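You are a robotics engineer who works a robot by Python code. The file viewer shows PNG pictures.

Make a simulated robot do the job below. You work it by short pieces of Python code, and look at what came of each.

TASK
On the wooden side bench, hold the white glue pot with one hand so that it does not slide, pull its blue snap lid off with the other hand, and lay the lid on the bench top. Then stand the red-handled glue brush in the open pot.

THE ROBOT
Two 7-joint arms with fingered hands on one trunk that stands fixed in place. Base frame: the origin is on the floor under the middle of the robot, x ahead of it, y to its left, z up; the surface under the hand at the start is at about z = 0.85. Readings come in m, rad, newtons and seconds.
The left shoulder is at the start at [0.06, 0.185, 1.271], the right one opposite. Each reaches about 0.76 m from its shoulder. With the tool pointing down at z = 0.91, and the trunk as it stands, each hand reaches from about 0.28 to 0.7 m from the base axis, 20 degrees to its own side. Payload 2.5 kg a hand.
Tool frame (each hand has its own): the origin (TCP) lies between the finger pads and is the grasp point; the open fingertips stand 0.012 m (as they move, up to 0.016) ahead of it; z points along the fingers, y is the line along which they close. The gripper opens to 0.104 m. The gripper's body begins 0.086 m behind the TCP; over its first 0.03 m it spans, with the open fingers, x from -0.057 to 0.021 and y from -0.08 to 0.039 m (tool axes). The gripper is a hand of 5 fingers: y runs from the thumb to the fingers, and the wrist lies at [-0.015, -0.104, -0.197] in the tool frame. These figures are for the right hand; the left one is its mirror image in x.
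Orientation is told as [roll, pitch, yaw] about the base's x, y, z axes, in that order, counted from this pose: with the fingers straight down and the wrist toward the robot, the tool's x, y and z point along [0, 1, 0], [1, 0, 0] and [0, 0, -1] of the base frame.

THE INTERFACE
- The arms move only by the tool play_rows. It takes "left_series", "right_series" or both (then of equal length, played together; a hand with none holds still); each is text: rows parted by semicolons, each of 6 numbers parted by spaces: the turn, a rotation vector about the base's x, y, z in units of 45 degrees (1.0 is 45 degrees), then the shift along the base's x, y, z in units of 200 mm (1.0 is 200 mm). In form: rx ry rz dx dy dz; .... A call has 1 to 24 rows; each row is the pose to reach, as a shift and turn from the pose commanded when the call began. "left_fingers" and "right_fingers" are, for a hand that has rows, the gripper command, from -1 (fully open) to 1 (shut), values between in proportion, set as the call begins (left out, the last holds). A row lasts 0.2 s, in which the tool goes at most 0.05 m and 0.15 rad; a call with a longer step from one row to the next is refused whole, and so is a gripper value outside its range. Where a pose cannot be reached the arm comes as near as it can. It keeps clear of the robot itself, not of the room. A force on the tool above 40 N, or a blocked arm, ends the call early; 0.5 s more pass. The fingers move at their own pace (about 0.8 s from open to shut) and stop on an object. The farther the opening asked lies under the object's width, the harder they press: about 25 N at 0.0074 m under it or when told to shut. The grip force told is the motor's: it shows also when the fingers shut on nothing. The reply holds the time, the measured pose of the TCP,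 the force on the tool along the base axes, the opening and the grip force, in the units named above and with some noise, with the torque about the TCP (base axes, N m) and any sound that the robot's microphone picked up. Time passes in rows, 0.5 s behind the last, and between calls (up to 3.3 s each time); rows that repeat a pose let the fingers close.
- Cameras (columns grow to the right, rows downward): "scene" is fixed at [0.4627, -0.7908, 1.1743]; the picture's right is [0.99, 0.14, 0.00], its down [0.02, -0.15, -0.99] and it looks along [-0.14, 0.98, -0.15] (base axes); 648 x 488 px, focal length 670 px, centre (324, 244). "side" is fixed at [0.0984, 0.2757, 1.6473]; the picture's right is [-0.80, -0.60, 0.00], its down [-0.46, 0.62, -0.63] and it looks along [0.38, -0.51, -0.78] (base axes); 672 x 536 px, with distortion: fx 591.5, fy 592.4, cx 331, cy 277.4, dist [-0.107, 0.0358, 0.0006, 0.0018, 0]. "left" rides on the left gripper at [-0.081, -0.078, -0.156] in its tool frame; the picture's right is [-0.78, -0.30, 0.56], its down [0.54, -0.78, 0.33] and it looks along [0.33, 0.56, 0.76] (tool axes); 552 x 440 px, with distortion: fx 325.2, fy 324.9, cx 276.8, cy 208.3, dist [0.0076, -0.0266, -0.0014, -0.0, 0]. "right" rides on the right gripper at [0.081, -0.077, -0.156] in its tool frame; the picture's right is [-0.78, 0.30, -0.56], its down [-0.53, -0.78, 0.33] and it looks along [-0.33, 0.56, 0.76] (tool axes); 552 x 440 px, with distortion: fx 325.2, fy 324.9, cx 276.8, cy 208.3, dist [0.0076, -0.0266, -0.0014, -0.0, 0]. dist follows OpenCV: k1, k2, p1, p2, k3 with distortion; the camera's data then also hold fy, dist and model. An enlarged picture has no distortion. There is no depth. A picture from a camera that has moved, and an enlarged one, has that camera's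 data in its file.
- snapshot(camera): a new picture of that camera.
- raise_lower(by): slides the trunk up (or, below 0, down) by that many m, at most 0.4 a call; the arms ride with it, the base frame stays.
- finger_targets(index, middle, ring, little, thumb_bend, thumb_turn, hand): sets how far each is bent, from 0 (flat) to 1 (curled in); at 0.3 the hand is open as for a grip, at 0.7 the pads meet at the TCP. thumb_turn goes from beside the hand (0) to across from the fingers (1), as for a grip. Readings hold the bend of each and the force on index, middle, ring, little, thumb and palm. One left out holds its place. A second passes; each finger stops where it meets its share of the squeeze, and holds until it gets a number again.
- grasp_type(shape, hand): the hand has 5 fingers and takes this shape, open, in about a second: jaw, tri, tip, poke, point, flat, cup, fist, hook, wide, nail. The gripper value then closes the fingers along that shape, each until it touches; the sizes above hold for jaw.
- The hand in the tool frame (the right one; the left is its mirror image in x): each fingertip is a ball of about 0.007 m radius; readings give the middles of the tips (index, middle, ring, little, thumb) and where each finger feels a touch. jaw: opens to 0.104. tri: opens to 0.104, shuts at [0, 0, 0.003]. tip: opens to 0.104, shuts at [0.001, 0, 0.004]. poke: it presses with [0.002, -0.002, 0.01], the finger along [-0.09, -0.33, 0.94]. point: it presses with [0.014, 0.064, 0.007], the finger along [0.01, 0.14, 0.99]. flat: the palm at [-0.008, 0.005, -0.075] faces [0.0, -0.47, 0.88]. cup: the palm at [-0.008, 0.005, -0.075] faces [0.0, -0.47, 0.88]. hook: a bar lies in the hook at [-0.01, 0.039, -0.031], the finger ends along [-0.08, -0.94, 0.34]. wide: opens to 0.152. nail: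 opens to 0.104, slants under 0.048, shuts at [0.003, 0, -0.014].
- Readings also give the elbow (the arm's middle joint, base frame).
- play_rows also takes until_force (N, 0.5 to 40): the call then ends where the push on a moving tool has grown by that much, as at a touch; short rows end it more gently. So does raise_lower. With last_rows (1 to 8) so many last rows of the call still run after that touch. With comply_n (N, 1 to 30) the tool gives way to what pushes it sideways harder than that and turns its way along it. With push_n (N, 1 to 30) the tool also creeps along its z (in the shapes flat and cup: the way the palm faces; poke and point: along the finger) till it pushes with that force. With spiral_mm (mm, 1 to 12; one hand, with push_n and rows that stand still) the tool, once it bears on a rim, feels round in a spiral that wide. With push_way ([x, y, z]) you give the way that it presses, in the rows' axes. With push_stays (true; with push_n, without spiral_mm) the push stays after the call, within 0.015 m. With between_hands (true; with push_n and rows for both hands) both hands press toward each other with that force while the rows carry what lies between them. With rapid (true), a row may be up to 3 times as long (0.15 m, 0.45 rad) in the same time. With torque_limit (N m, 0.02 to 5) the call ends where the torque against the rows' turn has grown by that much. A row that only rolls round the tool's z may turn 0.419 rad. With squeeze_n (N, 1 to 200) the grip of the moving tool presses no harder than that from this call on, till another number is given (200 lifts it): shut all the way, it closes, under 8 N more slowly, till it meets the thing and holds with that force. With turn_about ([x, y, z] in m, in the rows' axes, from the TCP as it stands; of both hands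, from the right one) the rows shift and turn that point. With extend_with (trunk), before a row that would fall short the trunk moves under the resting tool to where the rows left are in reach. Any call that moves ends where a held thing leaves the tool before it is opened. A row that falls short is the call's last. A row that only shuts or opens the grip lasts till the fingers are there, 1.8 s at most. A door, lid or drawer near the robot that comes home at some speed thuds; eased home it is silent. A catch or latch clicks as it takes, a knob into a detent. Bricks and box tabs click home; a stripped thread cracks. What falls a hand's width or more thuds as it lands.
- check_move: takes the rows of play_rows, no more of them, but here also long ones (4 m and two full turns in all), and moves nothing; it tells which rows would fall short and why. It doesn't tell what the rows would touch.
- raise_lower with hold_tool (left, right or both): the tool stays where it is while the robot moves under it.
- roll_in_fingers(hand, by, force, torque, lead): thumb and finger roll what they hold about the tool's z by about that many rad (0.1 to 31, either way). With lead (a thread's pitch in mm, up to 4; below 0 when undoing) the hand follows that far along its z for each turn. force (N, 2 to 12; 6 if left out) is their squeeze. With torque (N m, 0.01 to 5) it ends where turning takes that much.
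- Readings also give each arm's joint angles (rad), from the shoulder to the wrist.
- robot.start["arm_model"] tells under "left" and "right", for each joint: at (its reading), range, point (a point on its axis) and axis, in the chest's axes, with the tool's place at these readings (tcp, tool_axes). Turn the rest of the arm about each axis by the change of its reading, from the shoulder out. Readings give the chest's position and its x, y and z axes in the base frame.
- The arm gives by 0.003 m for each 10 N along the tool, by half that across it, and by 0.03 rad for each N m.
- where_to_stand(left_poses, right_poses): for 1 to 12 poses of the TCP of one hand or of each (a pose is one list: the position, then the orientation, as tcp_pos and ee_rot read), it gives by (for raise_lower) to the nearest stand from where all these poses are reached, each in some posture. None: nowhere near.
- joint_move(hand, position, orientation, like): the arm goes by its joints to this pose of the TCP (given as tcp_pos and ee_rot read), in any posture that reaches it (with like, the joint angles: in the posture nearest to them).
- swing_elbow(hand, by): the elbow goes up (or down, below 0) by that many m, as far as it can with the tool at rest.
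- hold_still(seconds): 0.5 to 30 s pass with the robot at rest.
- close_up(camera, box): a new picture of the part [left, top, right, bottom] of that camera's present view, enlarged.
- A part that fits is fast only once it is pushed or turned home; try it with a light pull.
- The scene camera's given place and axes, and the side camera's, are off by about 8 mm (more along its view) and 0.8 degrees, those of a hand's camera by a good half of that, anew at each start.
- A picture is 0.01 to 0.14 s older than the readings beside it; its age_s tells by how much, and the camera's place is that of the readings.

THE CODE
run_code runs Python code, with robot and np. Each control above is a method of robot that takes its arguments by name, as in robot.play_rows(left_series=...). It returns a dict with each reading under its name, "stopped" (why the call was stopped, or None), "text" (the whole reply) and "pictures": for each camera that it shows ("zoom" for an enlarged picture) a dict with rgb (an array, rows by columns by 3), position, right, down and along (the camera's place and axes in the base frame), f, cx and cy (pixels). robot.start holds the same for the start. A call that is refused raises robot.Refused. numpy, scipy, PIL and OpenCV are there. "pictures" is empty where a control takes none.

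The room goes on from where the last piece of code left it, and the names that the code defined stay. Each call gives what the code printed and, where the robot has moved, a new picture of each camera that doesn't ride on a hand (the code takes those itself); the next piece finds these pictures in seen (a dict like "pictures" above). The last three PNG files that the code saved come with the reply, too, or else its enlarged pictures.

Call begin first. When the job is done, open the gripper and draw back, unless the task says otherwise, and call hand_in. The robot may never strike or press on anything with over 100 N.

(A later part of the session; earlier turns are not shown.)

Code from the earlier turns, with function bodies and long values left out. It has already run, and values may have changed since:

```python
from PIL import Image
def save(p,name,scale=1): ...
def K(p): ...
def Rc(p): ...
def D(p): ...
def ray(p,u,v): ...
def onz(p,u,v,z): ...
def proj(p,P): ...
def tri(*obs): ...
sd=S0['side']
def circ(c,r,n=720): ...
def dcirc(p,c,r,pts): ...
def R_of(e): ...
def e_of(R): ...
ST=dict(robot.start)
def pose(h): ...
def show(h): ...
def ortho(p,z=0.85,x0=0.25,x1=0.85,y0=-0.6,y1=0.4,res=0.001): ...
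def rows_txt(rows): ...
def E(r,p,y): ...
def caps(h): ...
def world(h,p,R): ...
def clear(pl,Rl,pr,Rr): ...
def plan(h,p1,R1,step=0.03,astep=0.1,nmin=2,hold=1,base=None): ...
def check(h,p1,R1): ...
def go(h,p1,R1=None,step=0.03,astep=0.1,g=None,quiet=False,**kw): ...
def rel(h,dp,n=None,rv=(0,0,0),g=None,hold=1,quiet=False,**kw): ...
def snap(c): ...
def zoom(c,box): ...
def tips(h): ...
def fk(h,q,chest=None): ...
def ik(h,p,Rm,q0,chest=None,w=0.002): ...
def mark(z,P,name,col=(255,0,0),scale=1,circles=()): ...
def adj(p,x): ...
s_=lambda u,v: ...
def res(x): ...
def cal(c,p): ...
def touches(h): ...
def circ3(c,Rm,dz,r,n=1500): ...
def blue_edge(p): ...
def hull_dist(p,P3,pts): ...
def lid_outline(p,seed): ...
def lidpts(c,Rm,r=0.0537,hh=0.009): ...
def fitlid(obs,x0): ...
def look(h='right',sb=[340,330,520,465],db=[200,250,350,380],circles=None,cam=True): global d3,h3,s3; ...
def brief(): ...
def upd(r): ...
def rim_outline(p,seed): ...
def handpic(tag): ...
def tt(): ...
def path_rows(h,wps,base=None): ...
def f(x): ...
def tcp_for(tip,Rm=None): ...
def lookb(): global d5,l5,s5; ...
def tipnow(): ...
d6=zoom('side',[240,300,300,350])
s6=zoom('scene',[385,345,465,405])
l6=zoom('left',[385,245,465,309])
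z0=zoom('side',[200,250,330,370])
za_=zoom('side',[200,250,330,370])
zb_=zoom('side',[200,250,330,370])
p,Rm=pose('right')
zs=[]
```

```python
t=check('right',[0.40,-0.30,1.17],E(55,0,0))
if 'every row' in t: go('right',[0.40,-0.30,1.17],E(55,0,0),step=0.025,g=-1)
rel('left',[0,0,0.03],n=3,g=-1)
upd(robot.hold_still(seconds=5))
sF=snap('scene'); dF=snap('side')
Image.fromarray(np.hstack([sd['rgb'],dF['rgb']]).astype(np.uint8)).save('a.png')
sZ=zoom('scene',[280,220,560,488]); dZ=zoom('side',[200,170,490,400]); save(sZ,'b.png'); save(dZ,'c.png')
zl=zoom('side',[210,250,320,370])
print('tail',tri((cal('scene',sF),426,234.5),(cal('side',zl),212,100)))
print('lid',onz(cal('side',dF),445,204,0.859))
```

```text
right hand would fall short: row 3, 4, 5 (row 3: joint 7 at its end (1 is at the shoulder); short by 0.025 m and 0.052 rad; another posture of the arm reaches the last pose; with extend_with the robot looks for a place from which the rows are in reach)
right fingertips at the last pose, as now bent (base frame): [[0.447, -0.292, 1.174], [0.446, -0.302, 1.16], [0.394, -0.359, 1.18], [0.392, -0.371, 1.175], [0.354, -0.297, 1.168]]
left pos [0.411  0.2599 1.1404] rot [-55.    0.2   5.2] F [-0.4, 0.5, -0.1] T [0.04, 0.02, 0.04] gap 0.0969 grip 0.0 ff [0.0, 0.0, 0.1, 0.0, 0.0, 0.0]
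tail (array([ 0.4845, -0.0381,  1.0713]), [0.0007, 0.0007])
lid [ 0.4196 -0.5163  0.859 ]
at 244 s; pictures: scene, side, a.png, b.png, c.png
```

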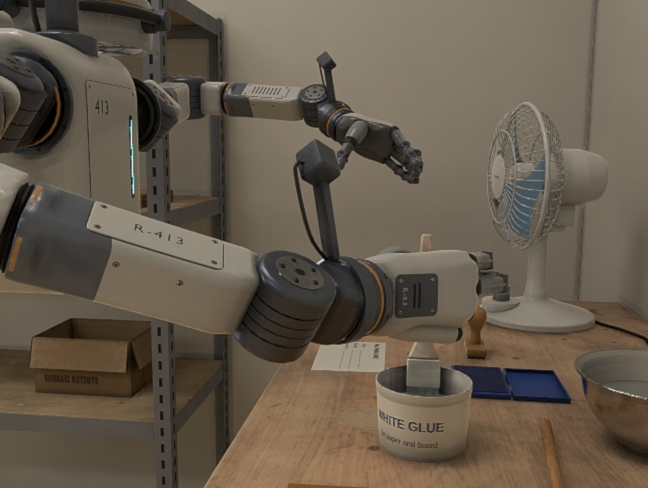

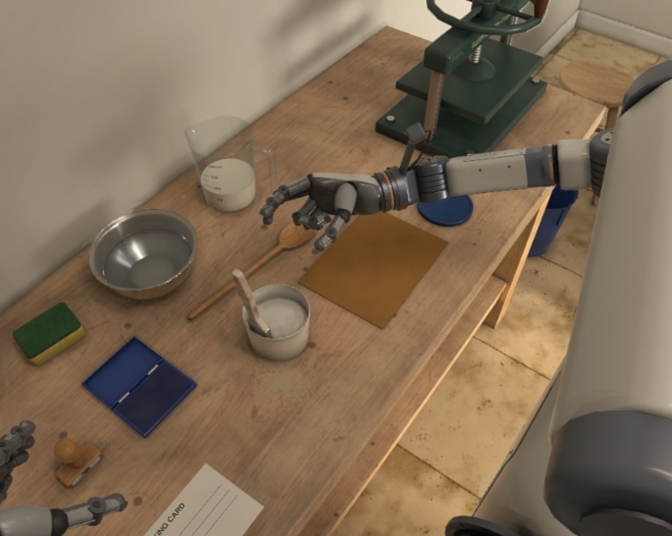

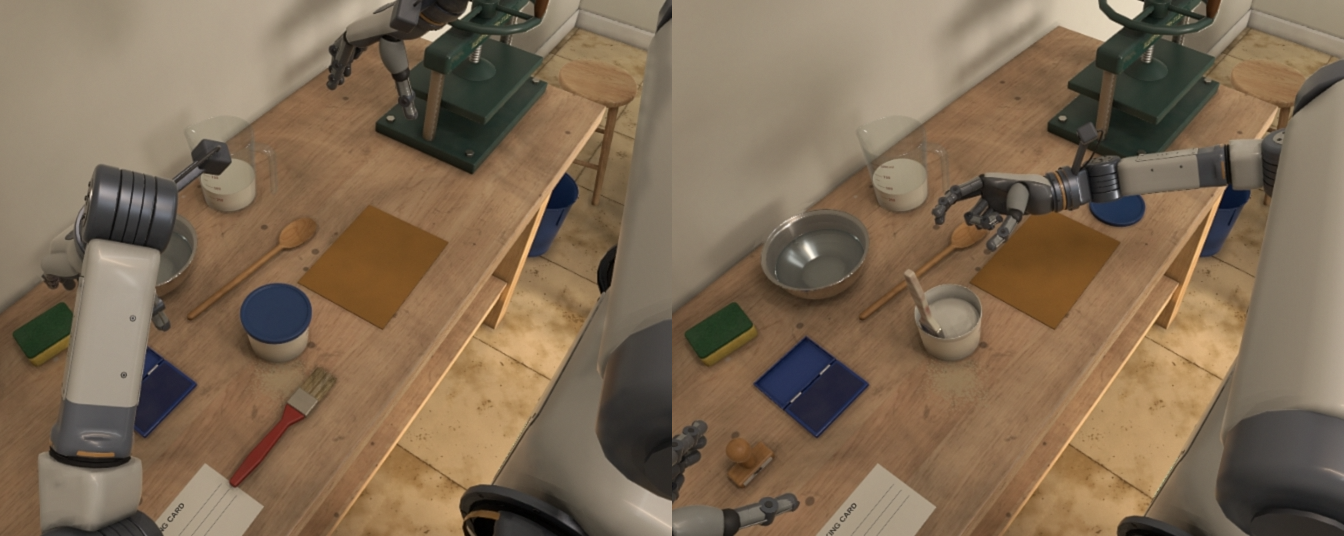

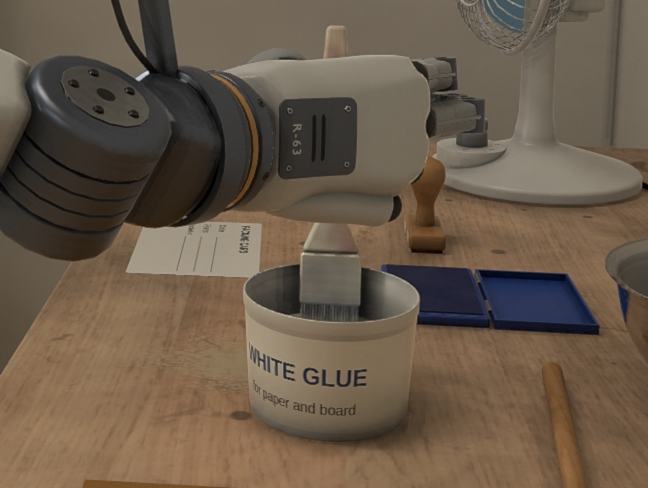

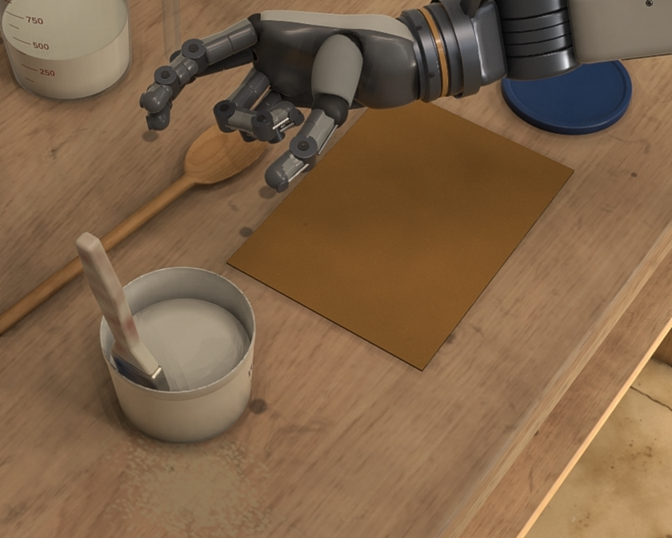

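```python
print(ST['right_joint angles'])
for p1,R1 in(([0.47,-0.25,1.19],E(80,0,-15)),([0.48,-0.22,1.19],E(84,0,0)),([0.47,-0.26,1.17],E(60,0,-30)),([0.485,-0.2,1.17],E(84,0,0))):
    t=check('right',p1,R1)
    if 'every row' in t:
        go('right',p1,R1,step=0.02,g=-1); break
upd(robot.hold_still(seconds=5))
sZ=zoom('scene',[280,220,560,488]); dZ=zoom('side',[200,170,490,400]); save(sZ,'b.png'); save(dZ,'c.png')
zl2=zoom('side',[210,250,320,370]); Image.fromarray(np.hstack([z['rgb'][:,100:500] for z in (zs[0],zl2)]).astype(np.uint8)).save('a.png')
```

```text
[0.949, 1.227, -1.342, 1.637, 0.199, 0.55, 2.538]
every row is in reach
right fingertips at the last pose, as now bent (base frame): [[0.516, -0.257, 1.197], [0.515, -0.259, 1.18], [0.449, -0.304, 1.174], [0.445, -0.313, 1.164], [0.426, -0.235, 1.189]]
right pos [ 0.4706 -0.2493  1.1903] rot [ 80.3   0.1 -15.2] F [0.1, -0.2, 1.1] T [-0.04, 0.02, 0.0] gap 0.1019 grip 0.1 ff [0.1, 0.0, 0.0, 0.1, 0.1, 0.1]
at 254 s; pictures: scene, side, b.png, c.png, a.png
```

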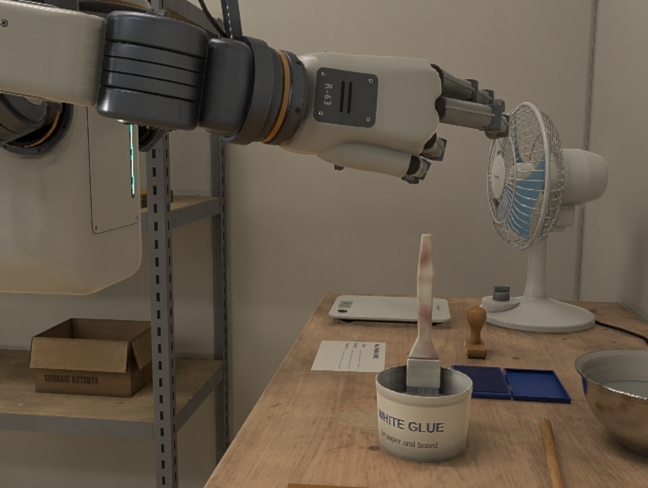

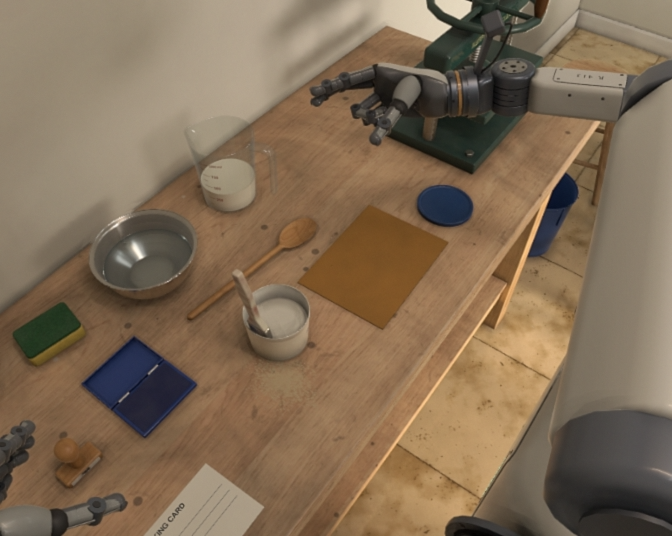

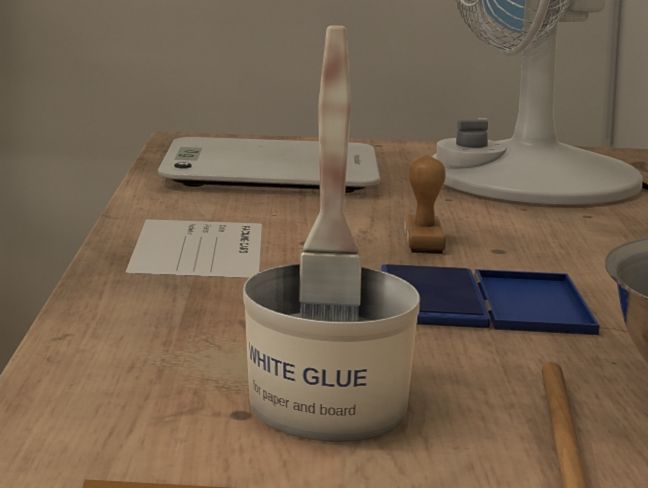

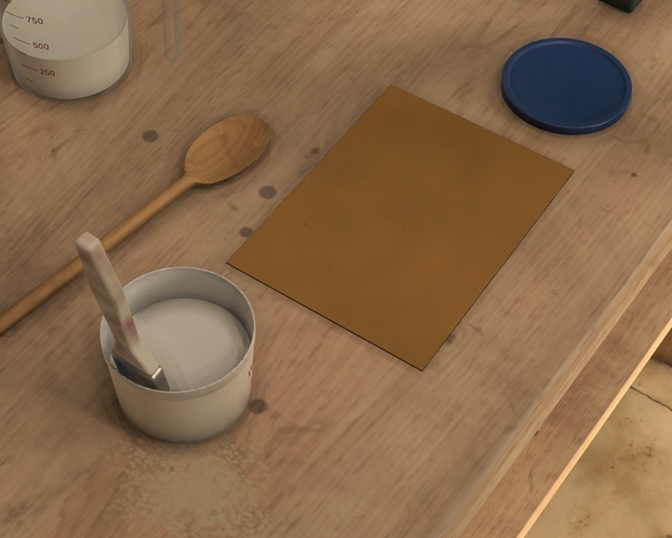

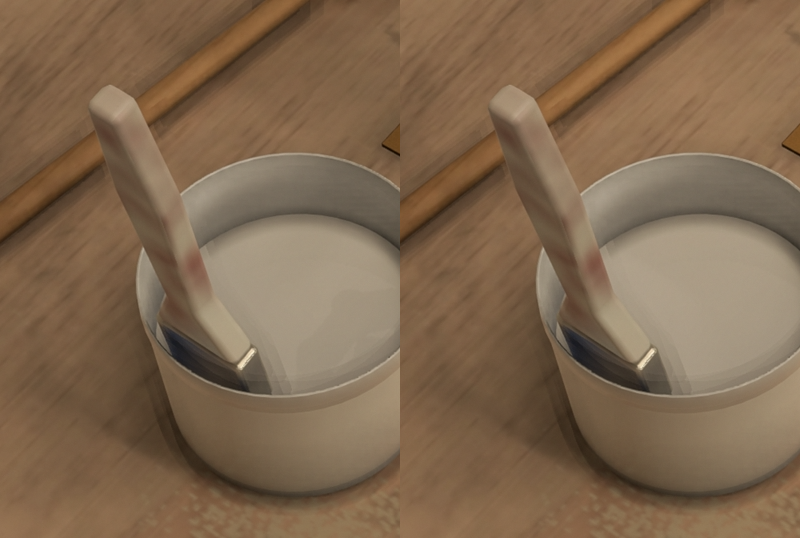

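Request:
hand_in()

```text
Handed in.
```

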